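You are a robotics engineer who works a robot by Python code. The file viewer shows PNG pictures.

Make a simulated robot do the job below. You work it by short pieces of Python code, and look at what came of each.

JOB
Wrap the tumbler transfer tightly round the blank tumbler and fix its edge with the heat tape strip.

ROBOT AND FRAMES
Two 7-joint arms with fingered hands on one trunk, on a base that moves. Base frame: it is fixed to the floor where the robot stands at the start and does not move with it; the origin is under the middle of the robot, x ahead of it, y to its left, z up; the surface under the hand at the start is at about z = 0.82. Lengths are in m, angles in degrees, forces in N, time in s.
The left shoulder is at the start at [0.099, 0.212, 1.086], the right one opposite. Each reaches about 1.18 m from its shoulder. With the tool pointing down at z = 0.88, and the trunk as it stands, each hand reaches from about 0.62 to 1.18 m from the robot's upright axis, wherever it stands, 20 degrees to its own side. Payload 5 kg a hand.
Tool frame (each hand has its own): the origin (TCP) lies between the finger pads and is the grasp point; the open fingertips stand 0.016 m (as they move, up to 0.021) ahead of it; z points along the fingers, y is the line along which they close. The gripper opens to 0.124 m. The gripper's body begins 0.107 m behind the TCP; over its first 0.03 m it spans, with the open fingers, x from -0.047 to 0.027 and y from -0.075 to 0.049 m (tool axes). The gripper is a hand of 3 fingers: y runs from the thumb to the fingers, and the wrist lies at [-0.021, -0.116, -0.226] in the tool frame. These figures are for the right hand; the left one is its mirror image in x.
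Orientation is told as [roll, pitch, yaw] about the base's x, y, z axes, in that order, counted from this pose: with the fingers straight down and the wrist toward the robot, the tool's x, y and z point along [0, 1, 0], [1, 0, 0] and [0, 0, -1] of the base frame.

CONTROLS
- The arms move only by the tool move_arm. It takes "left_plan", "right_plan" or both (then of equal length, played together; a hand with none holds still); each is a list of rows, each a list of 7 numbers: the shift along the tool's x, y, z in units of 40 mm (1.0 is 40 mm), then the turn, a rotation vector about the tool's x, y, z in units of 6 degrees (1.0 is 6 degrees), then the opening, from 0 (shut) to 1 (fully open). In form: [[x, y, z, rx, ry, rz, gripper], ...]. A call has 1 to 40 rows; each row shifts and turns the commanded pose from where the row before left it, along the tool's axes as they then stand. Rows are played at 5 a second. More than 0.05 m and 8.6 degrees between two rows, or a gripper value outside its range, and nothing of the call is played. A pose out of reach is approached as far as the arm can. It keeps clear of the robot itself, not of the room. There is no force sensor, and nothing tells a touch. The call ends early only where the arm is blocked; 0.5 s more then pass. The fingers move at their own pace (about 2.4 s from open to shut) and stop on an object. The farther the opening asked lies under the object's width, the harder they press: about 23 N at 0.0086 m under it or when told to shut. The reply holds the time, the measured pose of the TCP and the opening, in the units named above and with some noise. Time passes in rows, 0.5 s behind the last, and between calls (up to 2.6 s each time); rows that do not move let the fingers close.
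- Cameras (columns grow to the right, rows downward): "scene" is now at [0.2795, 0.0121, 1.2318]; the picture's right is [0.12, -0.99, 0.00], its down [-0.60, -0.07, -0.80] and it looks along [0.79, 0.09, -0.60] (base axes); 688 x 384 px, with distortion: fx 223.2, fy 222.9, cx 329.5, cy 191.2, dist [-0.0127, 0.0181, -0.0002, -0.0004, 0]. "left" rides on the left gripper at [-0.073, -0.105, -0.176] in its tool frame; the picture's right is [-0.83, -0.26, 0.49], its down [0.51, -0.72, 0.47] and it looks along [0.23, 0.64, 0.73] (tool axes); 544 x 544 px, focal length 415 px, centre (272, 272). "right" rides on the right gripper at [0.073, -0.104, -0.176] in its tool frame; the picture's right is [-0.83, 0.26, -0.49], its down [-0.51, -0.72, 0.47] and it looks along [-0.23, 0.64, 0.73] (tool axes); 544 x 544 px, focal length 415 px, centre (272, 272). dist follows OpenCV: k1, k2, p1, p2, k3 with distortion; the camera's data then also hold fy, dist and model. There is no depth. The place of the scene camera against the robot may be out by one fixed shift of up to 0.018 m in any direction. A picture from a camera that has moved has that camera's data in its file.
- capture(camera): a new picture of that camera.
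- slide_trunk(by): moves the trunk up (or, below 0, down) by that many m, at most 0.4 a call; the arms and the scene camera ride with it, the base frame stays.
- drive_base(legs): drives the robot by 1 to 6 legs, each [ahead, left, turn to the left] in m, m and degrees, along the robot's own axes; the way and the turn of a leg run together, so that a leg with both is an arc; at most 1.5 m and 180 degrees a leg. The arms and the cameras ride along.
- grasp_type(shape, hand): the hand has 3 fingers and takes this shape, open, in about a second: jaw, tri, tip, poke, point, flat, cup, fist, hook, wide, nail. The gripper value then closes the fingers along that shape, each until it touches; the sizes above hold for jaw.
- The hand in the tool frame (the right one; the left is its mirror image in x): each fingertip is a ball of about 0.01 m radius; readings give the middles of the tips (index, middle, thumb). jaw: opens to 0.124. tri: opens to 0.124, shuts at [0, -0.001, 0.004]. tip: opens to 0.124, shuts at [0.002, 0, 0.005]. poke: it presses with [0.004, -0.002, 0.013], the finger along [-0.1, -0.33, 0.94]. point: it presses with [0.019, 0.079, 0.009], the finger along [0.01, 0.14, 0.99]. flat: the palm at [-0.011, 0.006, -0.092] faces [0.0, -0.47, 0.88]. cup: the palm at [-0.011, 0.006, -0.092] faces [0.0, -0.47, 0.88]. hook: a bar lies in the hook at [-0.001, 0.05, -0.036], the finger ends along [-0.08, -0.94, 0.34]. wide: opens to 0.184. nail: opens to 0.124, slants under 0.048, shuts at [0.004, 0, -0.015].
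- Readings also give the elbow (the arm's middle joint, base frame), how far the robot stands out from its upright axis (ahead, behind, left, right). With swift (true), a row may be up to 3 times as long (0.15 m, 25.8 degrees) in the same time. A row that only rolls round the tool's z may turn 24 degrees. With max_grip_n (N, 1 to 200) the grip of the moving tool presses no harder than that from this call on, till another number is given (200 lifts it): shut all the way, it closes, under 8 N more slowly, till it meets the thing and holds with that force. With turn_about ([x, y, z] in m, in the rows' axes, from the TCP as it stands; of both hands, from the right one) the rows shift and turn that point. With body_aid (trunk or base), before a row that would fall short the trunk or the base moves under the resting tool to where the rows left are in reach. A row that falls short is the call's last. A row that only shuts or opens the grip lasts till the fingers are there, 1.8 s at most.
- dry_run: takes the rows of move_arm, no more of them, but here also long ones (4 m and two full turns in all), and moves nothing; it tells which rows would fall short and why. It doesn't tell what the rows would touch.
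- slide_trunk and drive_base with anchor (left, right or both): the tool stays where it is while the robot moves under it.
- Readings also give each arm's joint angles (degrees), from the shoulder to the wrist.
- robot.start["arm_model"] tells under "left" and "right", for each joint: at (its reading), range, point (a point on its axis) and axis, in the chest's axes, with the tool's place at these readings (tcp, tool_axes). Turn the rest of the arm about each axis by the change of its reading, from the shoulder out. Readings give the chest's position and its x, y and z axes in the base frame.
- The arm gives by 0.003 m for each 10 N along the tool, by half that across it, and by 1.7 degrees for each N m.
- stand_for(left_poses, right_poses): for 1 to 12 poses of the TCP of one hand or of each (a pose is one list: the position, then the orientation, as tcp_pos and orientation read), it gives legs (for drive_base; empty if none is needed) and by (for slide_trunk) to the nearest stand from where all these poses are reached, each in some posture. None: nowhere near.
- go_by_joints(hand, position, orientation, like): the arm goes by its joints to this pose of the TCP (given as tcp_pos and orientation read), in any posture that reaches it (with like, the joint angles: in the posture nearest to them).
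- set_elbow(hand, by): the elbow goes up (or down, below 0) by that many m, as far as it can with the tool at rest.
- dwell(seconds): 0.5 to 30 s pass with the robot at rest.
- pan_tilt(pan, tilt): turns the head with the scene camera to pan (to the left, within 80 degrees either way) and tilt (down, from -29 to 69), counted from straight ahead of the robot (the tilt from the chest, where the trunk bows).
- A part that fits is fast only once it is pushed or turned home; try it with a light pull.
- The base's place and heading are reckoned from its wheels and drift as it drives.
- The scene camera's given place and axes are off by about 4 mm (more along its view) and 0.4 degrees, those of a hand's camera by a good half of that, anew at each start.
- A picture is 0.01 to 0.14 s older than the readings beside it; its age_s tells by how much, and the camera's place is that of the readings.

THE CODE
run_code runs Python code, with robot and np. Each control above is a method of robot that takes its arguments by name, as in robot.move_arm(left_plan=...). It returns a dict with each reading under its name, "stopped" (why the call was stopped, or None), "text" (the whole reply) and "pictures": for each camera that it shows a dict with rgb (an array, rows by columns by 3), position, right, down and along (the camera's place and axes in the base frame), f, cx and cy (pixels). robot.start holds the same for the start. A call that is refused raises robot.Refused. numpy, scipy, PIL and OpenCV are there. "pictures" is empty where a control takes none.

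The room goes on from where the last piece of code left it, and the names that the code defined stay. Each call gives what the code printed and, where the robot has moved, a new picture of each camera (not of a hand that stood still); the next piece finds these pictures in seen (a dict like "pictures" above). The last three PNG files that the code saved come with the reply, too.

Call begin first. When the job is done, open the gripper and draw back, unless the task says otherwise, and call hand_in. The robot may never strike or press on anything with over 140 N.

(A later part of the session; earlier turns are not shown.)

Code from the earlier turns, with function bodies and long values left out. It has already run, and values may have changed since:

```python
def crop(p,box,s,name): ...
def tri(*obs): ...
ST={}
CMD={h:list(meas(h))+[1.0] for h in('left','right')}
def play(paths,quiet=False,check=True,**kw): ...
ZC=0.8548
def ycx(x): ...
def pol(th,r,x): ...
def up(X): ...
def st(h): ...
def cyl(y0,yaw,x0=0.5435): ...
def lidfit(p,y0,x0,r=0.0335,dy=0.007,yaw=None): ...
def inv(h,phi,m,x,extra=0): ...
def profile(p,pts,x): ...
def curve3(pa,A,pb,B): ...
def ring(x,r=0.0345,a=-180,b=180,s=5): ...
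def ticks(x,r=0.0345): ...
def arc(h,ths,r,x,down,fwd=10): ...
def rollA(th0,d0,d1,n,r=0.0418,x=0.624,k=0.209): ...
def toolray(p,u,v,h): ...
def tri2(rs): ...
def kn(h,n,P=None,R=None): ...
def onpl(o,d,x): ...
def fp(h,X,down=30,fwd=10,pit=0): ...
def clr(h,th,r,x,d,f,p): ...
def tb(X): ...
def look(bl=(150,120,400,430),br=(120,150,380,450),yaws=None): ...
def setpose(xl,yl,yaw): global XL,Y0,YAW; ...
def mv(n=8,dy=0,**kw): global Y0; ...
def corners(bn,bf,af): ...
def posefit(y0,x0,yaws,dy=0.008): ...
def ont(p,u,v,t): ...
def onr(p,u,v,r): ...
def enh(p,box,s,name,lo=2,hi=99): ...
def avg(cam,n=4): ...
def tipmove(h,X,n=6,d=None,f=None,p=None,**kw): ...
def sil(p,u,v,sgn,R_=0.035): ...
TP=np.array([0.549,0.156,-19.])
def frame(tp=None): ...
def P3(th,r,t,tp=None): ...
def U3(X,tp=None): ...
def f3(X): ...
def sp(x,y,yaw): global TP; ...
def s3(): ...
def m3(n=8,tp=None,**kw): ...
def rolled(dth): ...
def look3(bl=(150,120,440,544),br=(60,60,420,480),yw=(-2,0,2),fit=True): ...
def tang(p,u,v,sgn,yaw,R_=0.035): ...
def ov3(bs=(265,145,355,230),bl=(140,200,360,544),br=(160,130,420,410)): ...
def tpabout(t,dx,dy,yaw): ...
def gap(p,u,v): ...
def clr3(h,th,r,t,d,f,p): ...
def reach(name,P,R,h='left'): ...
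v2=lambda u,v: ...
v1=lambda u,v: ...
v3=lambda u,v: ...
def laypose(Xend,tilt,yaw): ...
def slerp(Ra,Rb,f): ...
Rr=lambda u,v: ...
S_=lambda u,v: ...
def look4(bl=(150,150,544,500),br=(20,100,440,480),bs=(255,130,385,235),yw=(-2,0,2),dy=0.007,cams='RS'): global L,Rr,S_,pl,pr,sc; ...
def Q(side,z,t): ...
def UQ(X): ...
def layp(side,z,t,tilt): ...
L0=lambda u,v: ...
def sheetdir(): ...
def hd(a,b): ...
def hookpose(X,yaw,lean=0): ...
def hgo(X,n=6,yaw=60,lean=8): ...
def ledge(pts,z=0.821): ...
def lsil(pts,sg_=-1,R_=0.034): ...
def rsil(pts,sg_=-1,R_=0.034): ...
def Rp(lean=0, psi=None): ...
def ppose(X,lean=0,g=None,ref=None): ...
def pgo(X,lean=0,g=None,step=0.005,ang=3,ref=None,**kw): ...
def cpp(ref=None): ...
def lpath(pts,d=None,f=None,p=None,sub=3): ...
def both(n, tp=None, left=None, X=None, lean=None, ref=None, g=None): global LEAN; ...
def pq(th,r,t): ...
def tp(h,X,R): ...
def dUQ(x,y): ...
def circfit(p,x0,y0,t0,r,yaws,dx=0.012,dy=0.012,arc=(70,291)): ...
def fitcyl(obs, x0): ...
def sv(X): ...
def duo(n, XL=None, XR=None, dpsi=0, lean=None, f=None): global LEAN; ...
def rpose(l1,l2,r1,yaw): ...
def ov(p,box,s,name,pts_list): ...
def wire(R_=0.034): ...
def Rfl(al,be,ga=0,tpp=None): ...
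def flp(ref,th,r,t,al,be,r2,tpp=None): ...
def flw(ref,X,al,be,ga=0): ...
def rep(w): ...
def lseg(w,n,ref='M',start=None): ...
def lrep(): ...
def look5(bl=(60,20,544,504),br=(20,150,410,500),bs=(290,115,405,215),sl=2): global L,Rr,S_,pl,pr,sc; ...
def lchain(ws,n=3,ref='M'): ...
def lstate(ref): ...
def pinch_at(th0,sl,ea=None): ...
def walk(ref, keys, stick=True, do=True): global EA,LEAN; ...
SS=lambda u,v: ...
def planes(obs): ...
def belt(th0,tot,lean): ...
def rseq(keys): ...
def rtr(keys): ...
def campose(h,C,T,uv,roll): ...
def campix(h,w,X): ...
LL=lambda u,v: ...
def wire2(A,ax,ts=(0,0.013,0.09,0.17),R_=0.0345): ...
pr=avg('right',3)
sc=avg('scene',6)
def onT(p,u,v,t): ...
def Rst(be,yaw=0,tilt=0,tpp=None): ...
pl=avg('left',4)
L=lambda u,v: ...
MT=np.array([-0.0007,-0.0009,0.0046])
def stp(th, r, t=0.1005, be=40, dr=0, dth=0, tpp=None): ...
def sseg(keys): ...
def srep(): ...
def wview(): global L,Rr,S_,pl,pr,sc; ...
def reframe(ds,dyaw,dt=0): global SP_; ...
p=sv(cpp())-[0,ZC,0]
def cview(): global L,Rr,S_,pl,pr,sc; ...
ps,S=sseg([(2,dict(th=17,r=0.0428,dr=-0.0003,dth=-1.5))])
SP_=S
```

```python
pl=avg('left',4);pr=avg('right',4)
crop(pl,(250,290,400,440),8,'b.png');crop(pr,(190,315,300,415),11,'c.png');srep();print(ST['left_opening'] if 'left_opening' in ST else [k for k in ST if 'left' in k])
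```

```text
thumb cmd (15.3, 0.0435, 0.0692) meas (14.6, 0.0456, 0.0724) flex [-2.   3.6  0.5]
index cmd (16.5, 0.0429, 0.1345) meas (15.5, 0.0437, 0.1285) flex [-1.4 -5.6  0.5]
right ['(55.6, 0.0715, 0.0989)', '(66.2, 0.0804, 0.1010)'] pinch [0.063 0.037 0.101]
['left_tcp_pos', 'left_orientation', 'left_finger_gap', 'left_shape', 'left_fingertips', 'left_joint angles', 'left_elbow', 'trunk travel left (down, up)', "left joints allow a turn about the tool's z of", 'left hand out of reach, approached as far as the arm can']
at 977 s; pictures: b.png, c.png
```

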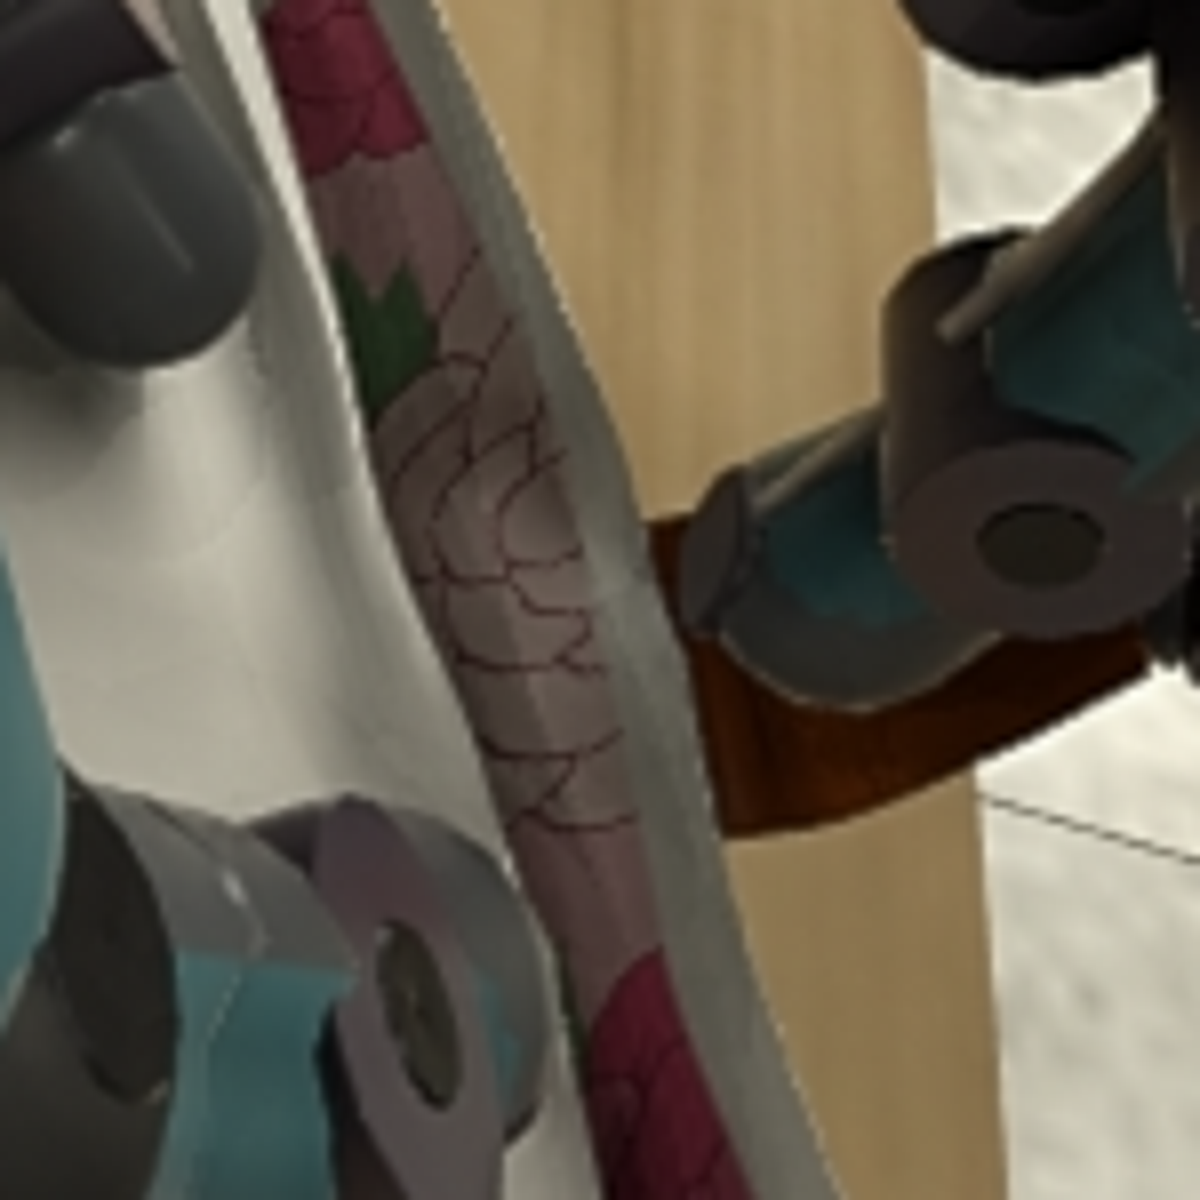

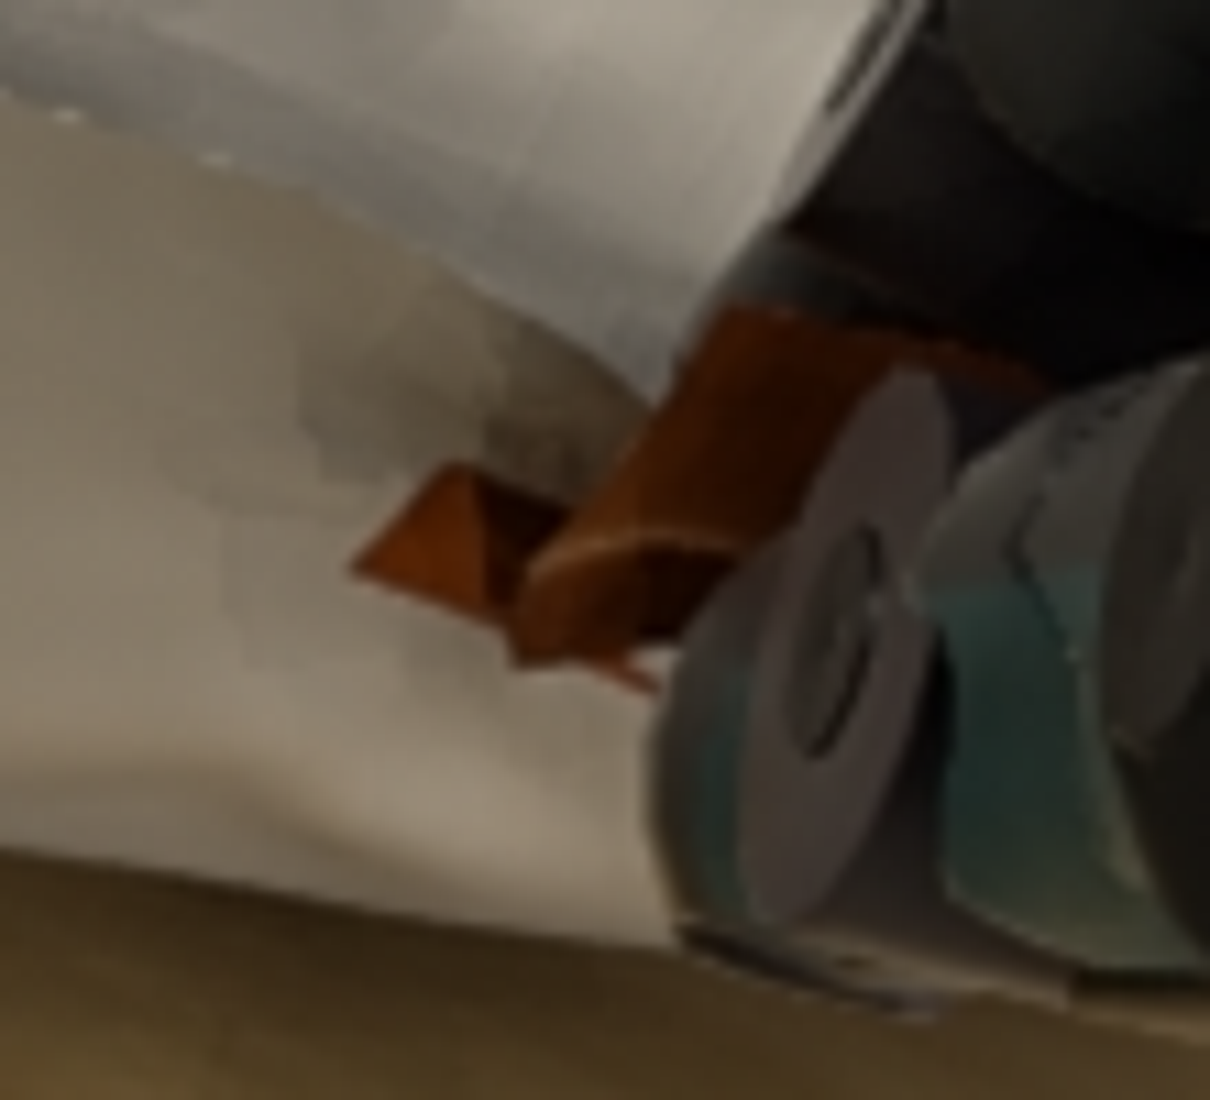

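```python
def bp(th0,tot,lean): 
    x=belt(th0,tot,lean)[0];return float(x[0]),float(x[1])
print([np.round(bp(112,t_,-24),4) for t_ in (0.10,0.104,0.108,0.112,0.116)])
play({'right':rseq([(6,*bp(112,0.104,-24),0.101,-24)])},quiet=True);LEAN=-24;srep();cview()
```

```text
[array([0.0541, 0.0418]), array([0.0556, 0.0455]), array([0.0571, 0.0492]), array([0.0586, 0.053 ]), array([0.0601, 0.0567])]
thumb cmd (15.3, 0.0435, 0.0692) meas (14.5, 0.0456, 0.0724) flex [-2.   3.6  0.5]
index cmd (16.5, 0.0429, 0.1345) meas (15.3, 0.0437, 0.1285) flex [-1.4 -5.6  0.5]
right ['(46.5, 0.0694, 0.1010)', '(58.0, 0.0773, 0.1031)'] pinch [0.0556 0.0455 0.101 ]
at 978 s; pictures: scene, right, a.png, b.png, c.png
```

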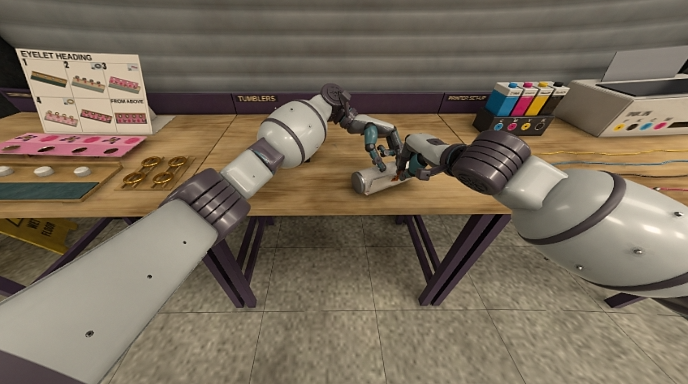

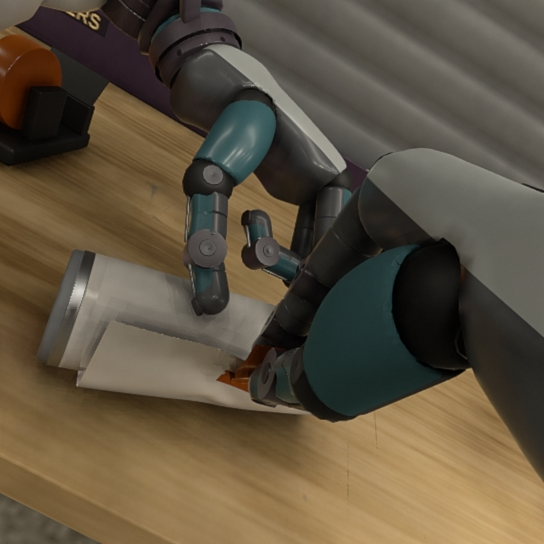

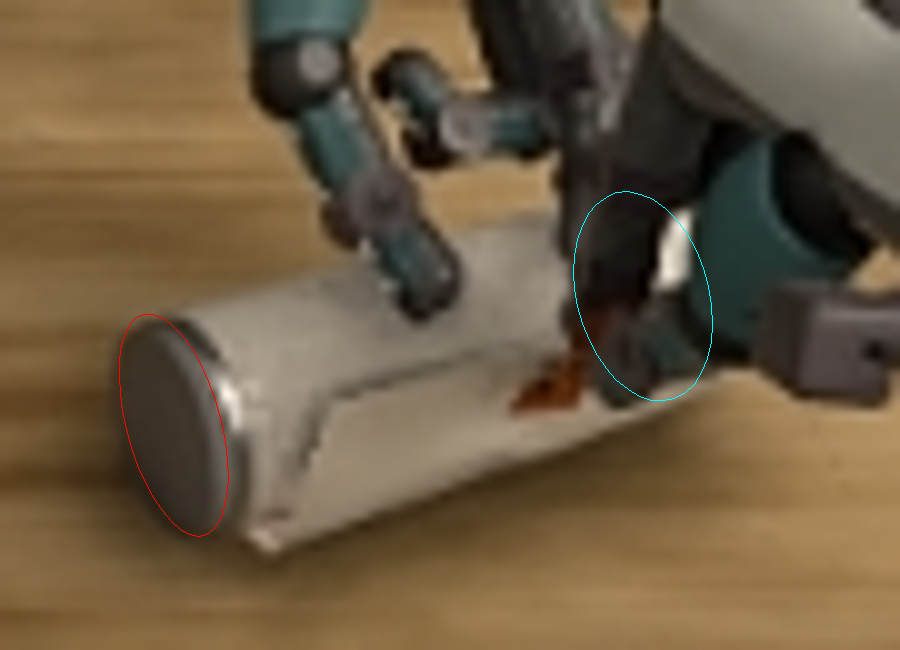

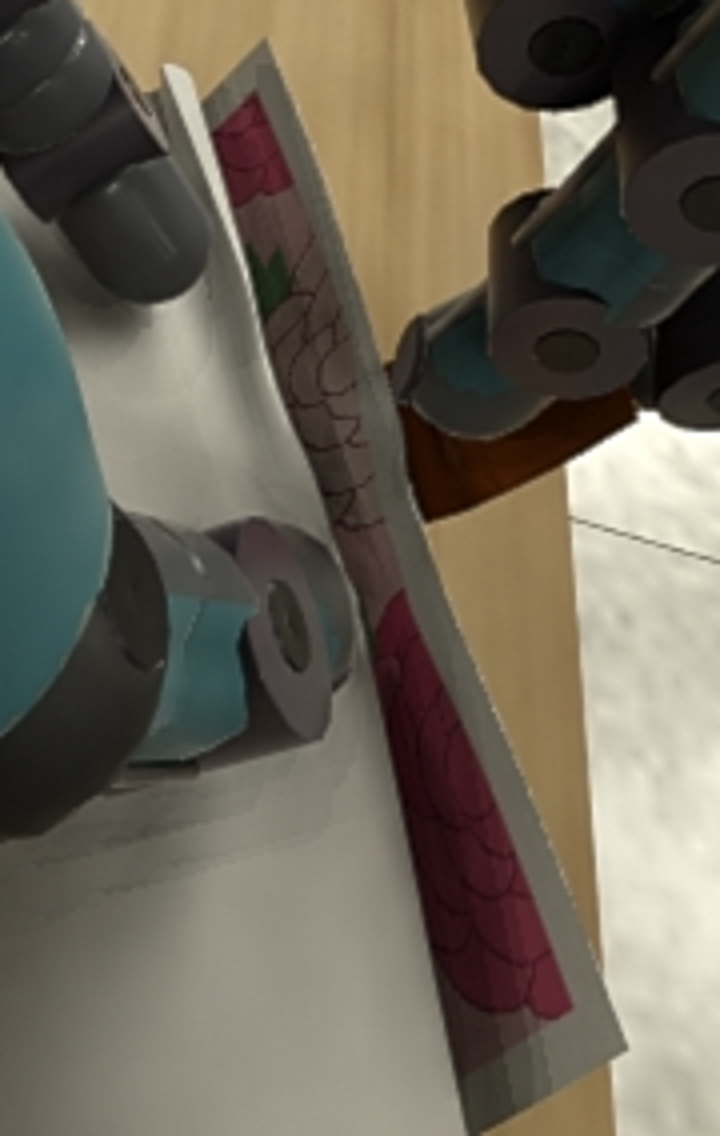

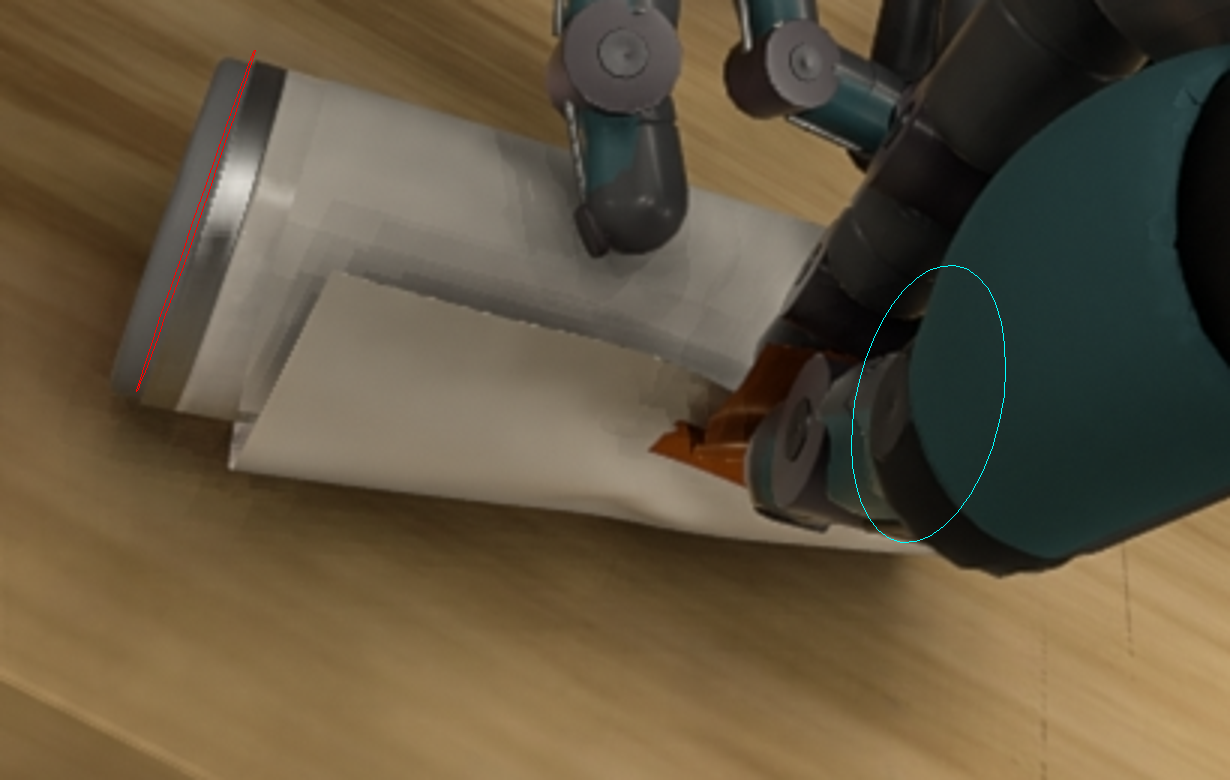

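```python
def T3(*o):
    X,e=tri(*o);print(f3(X),(sv(X)-[0,ZC,0]).round(4),e);return X
T3(Rr(650,450),S_(512,410))      # root near corner
T3(Rr(340,272),S_(330,402),L(626,1048))  # B near corner
T3(Rr(340,272),L(626,1048))
T3(Rr(230,468),S_(268,550))  # crease
for t_ in (0.085,0.09,0.095): print('root',t_,f3(onT(*Rr(650,450),t_)))
for t_ in (0.18,0.185): print('B far corner',f3(onT(*L(266,40),t_)))
for t_ in (0.172,0.176): print('ridge far',f3(onT(*L(176,66),t_)))
print(ST['left_finger_gap'],CMD['left'][2],ST.get('left hand out of reach, approached as far as the arm can'))
```

```text
(75.4, 0.0462, 0.0888) [0.0447 0.0116 0.0888] [0.0009, 0.0009]
(51.6, 0.0567, 0.0233) [0.0444 0.0352 0.0233] [0.0009, 0.0006, 0.0014]
(52.0, 0.0564, 0.0231) [0.0445 0.0347 0.0231] [0.0011, 0.0011]
(136.1, 0.0443, 0.0208) [ 0.0307 -0.0319  0.0208] [0.0005, 0.0005]
root 0.085 (70.5, 0.0557, 0.0850)
root 0.09 (78.7, 0.0439, 0.0900)
root 0.095 (92.3, 0.0337, 0.0950)
B far corner (55.8, 0.0589, 0.1800)
B far corner (61.8, 0.0593, 0.1850)
ridge far (40.5, 0.0449, 0.1720)
ridge far (46.7, 0.0435, 0.1760)
0.0379 0.365 row 1
at 978 s; pictures: none, as the robot has not moved
```

```python
play({'right':rseq([(5,*bp(110,0.113,-22),0.101,-22)])},quiet=True);LEAN=-22;srep();cview()
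```

```text
thumb cmd (15.3, 0.0435, 0.0692) meas (13.5, 0.0444, 0.0724) flex [-0.4  3.7  1. ]
index cmd (16.5, 0.0429, 0.1345) meas (14.9, 0.0441, 0.1285) flex [-1.4 -5.6  0.5]
right ['(41.2, 0.0766, 0.1013)', '(52.4, 0.0829, 0.1025)'] pinch [0.0567 0.0548 0.101 ]
at 980 s; pictures: scene, right, a.png, b.png, c.png
```

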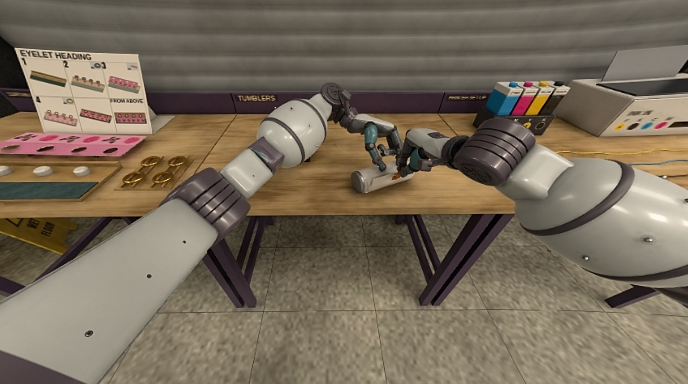

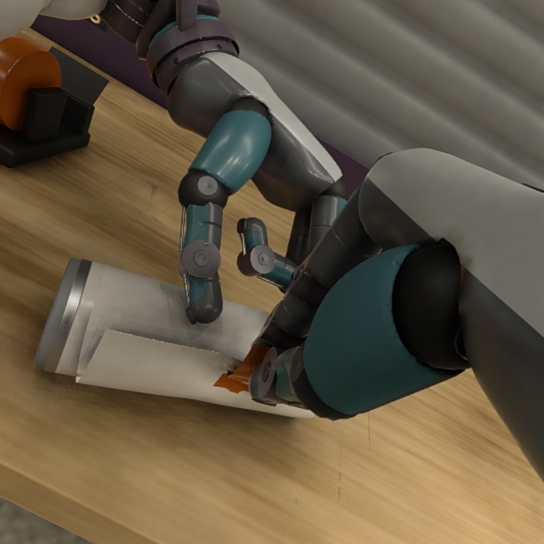

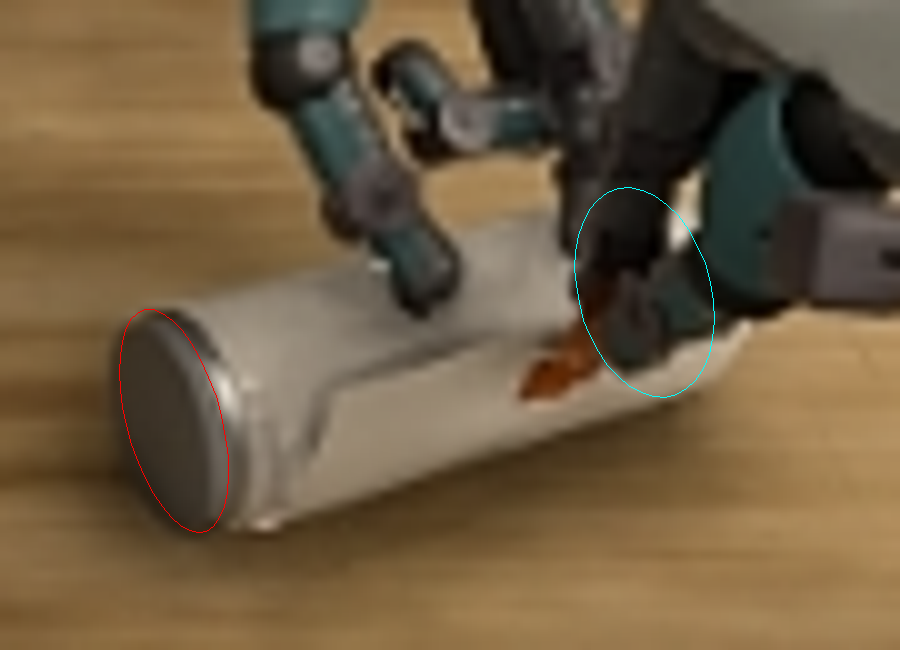

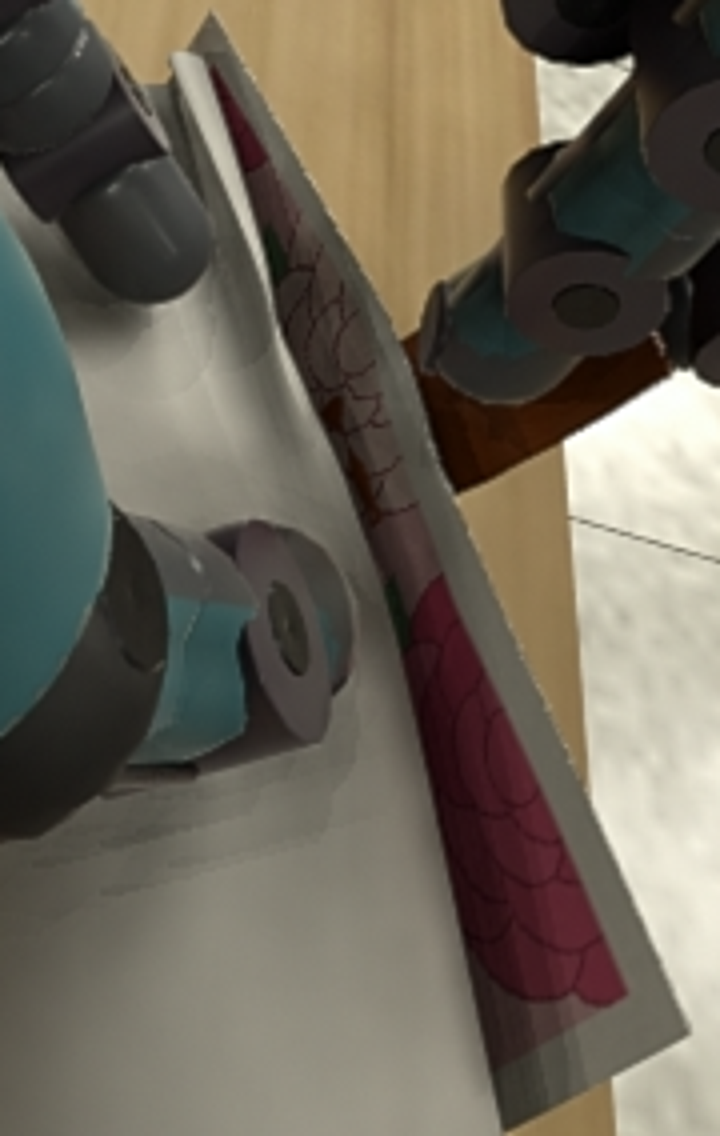

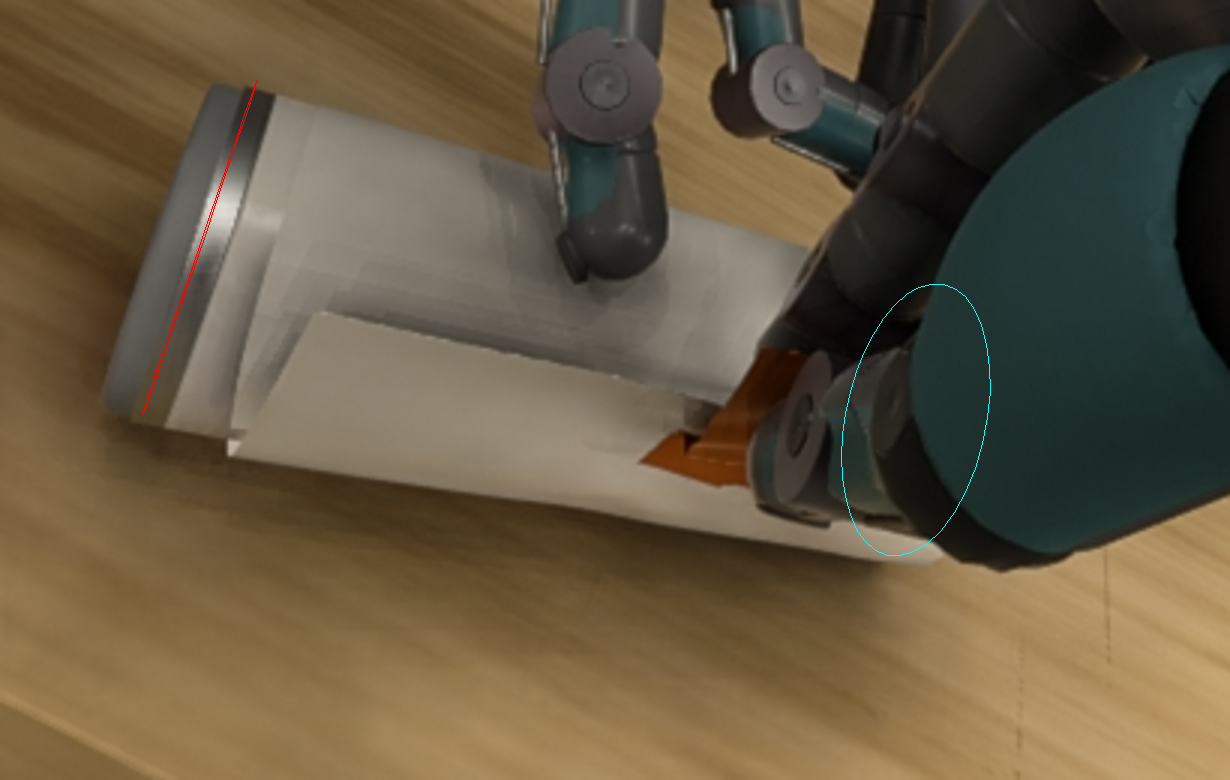

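```python
ps,S=sseg([(2,dict(th=16,r=0.0422))])
play({'left':ps},quiet=True);SP_=S
play({'right':rseq([(4,0.062,0.038,0.101,-28),(5,0.074,0.020,0.101,-35)])},quiet=True);LEAN=-35;srep();cview()
```

```text
thumb cmd (14.3, 0.0430, 0.0692) meas (15.5, 0.0448, 0.0715) flex [-1.5  3.7  1.8]
index cmd (15.5, 0.0423, 0.1345) meas (15.2, 0.0440, 0.1275) flex [-1.4 -5.6  0.5]
right ['(70.9, 0.0765, 0.1008)', '(79.3, 0.0868, 0.1038)'] pinch [0.074 0.02  0.101]
at 983 s; pictures: scene, right, a.png, b.png, c.png
```

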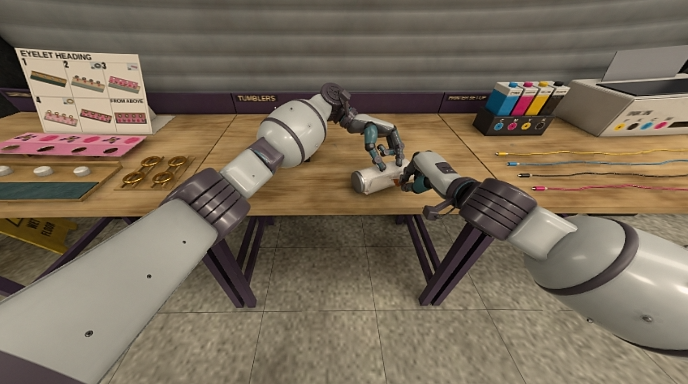

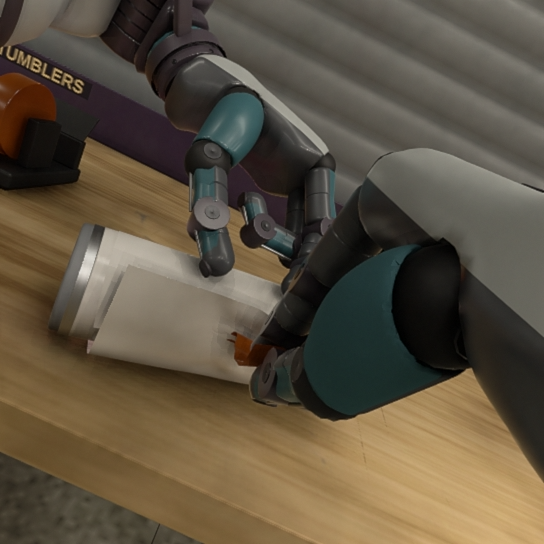

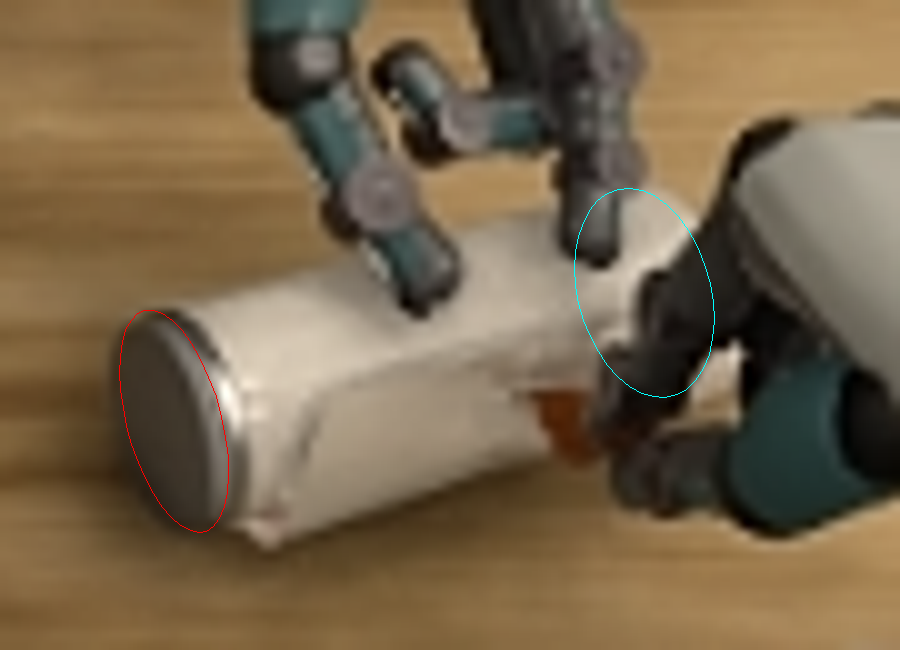

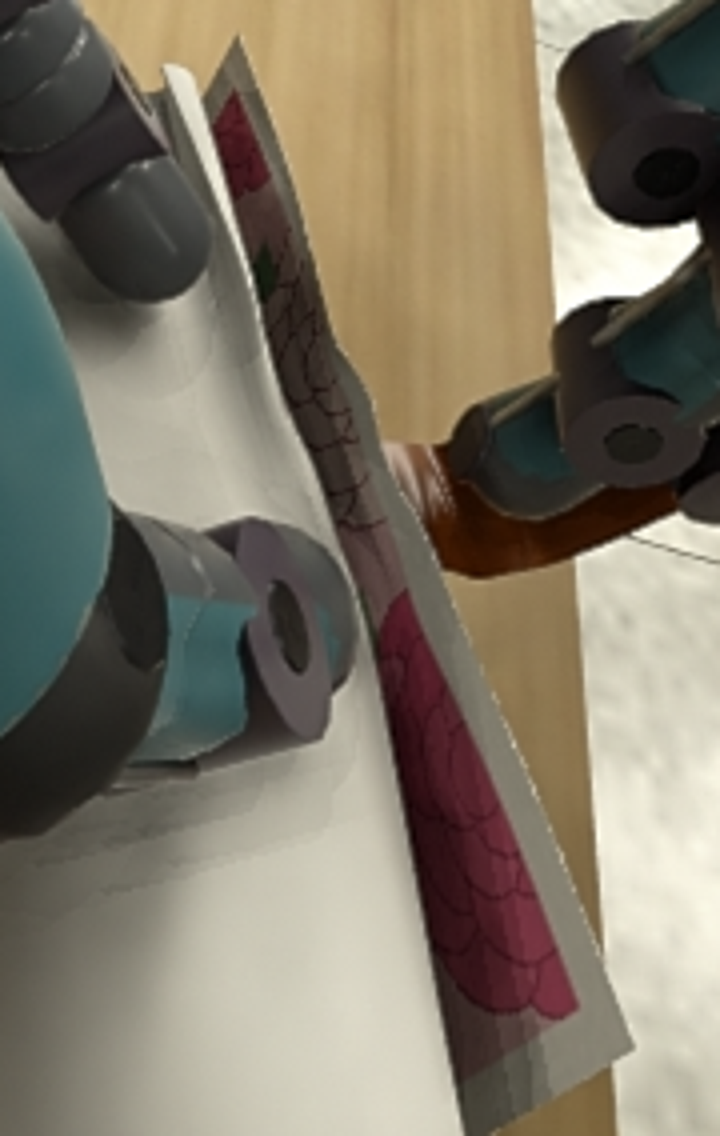

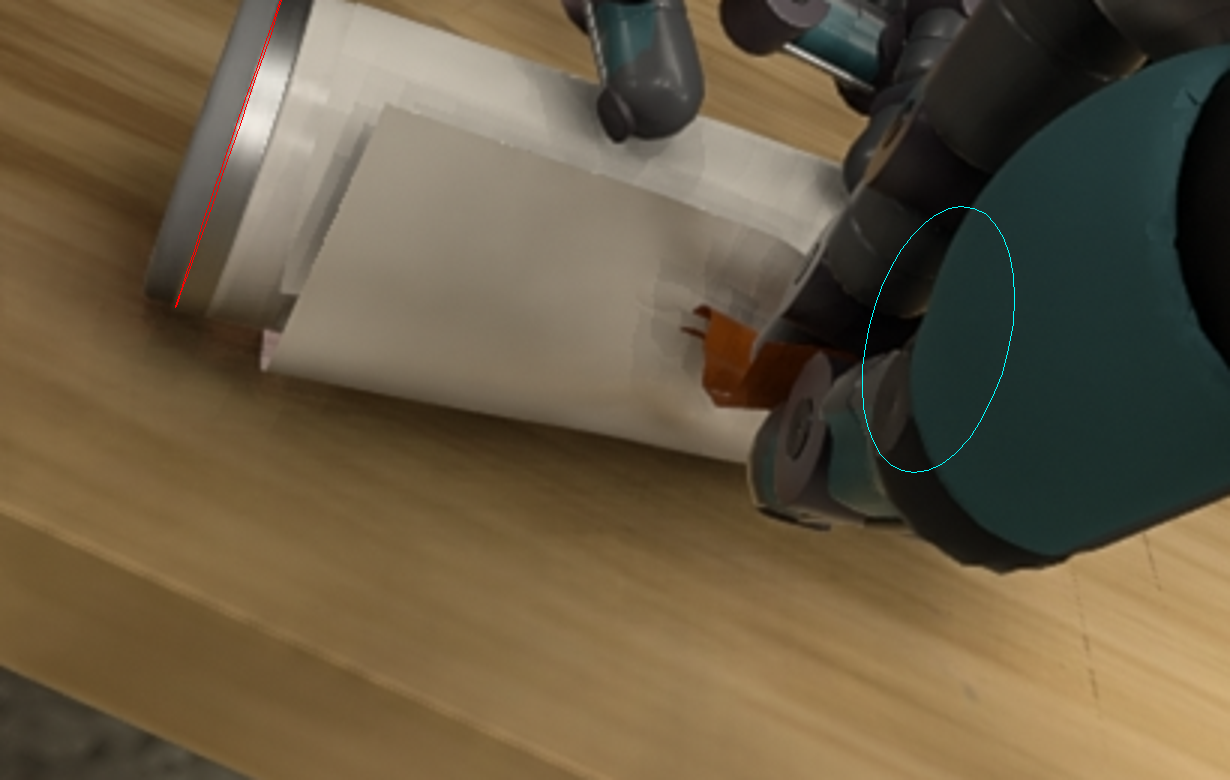

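```python
play({'right':rseq([(5,0.085,0.016,0.101,-38)])},quiet=True);LEAN=-38;srep();cview()
```

```text
thumb cmd (14.3, 0.0430, 0.0692) meas (15.5, 0.0448, 0.0715) flex [-1.5  3.7  1.8]
index cmd (15.5, 0.0423, 0.1345) meas (15.2, 0.0440, 0.1275) flex [-1.4 -5.6  0.5]
right ['(76.2, 0.0840, 0.1007)', '(84.2, 0.0955, 0.1031)'] pinch [0.085 0.016 0.101]
at 985 s; pictures: scene, right, a.png, b.png, c.png
```

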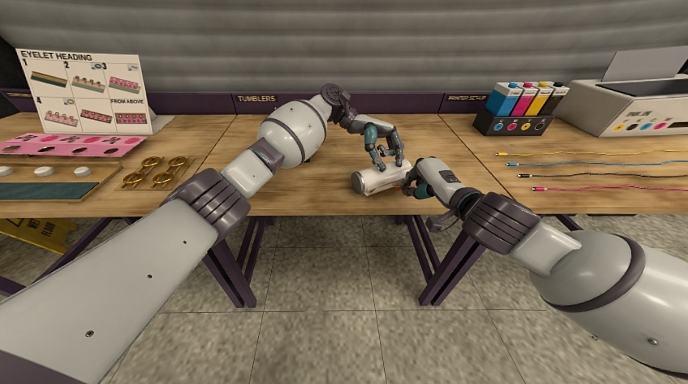

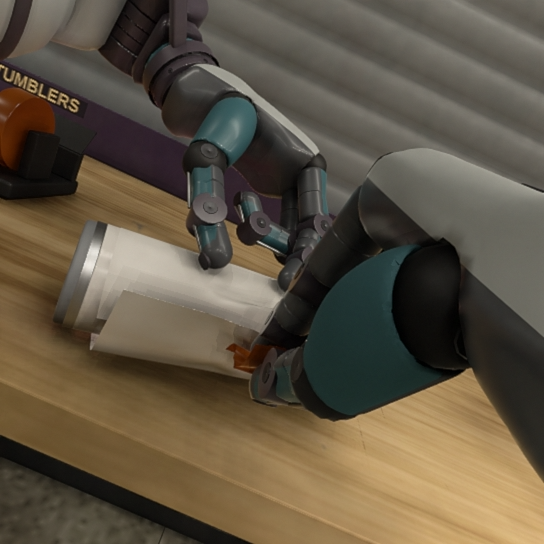

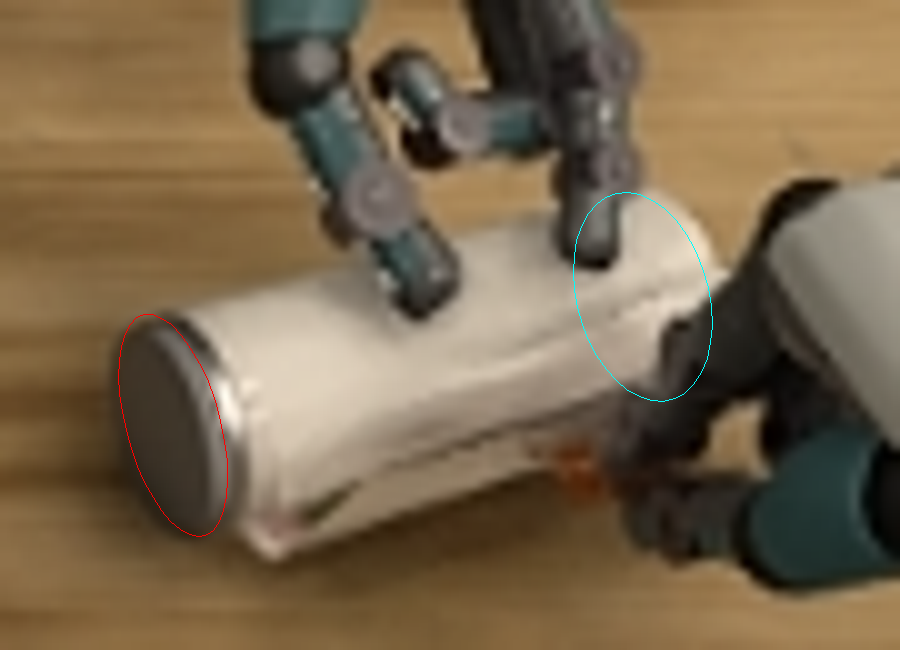

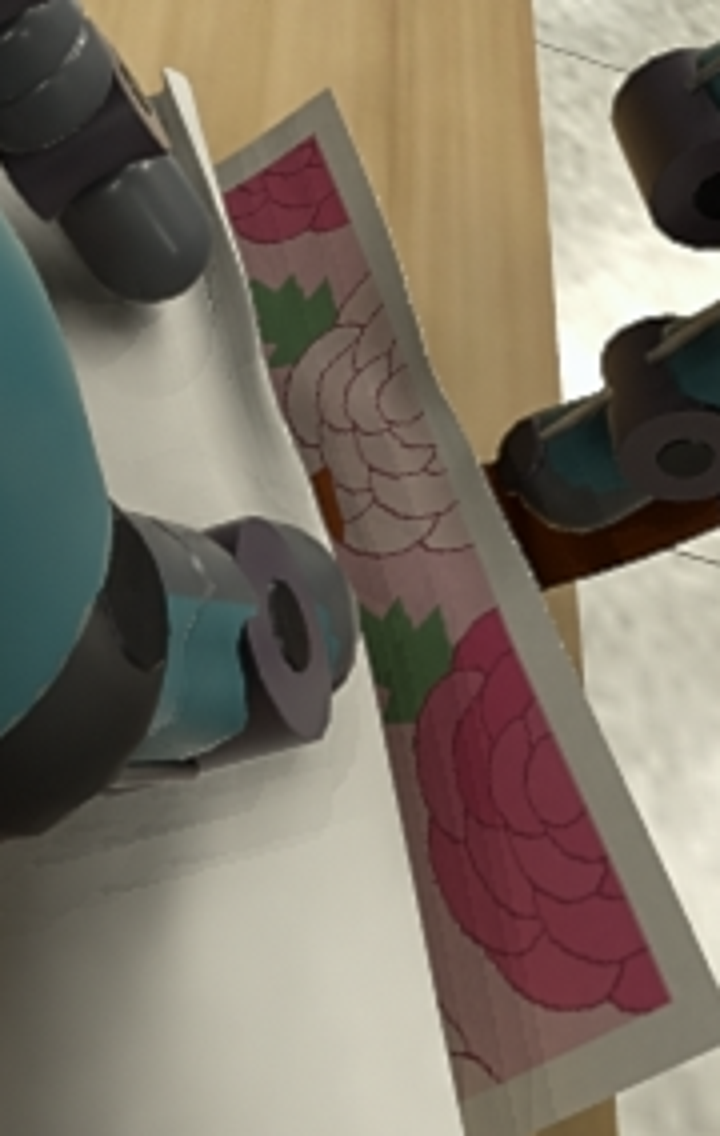

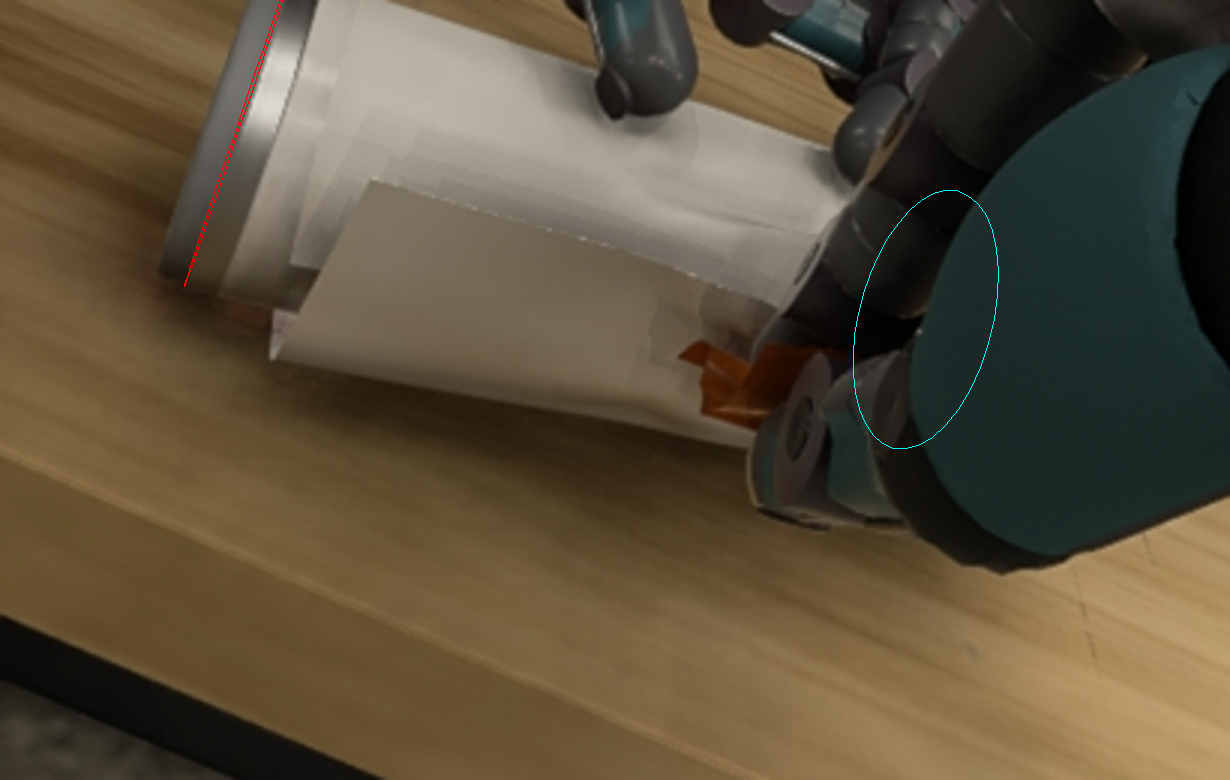

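```python
T3(Rr(680,355),S_(530,450))
T3(Rr(680,355),L(338,545))
T3(Rr(372,180),S_(355,483))
for t_ in (0.016,0.019,0.022): print('A near corner',t_,f3(onT(*Rr(293,265),t_)))
pl=avg('left',4);pr=avg('right',4);sc=avg('scene',6)
crop(pl,(270,320,390,440),9,'b.png');crop(pr,(40,220,290,400),5,'c.png');crop(sc,(345,155,425,200),14,'a.png')
```

```text
(89.2, 0.0514, 0.0920) [0.0514 0.0007 0.092 ] [0.001, 0.001]
(89.5, 0.0489, 0.0962) [0.0489 0.0004 0.0962] [0.0041, 0.0041]
(69.7, 0.0685, 0.0225) [0.0643 0.0237 0.0225] [0.0011, 0.0011]
A near corner 0.016 (84.1, 0.0658, 0.0160)
A near corner 0.019 (134.8, 0.0261, 0.0190)
A near corner 0.022 (-146.8, 0.0520, 0.0220)
at 985 s; pictures: b.png, c.png, a.png
```

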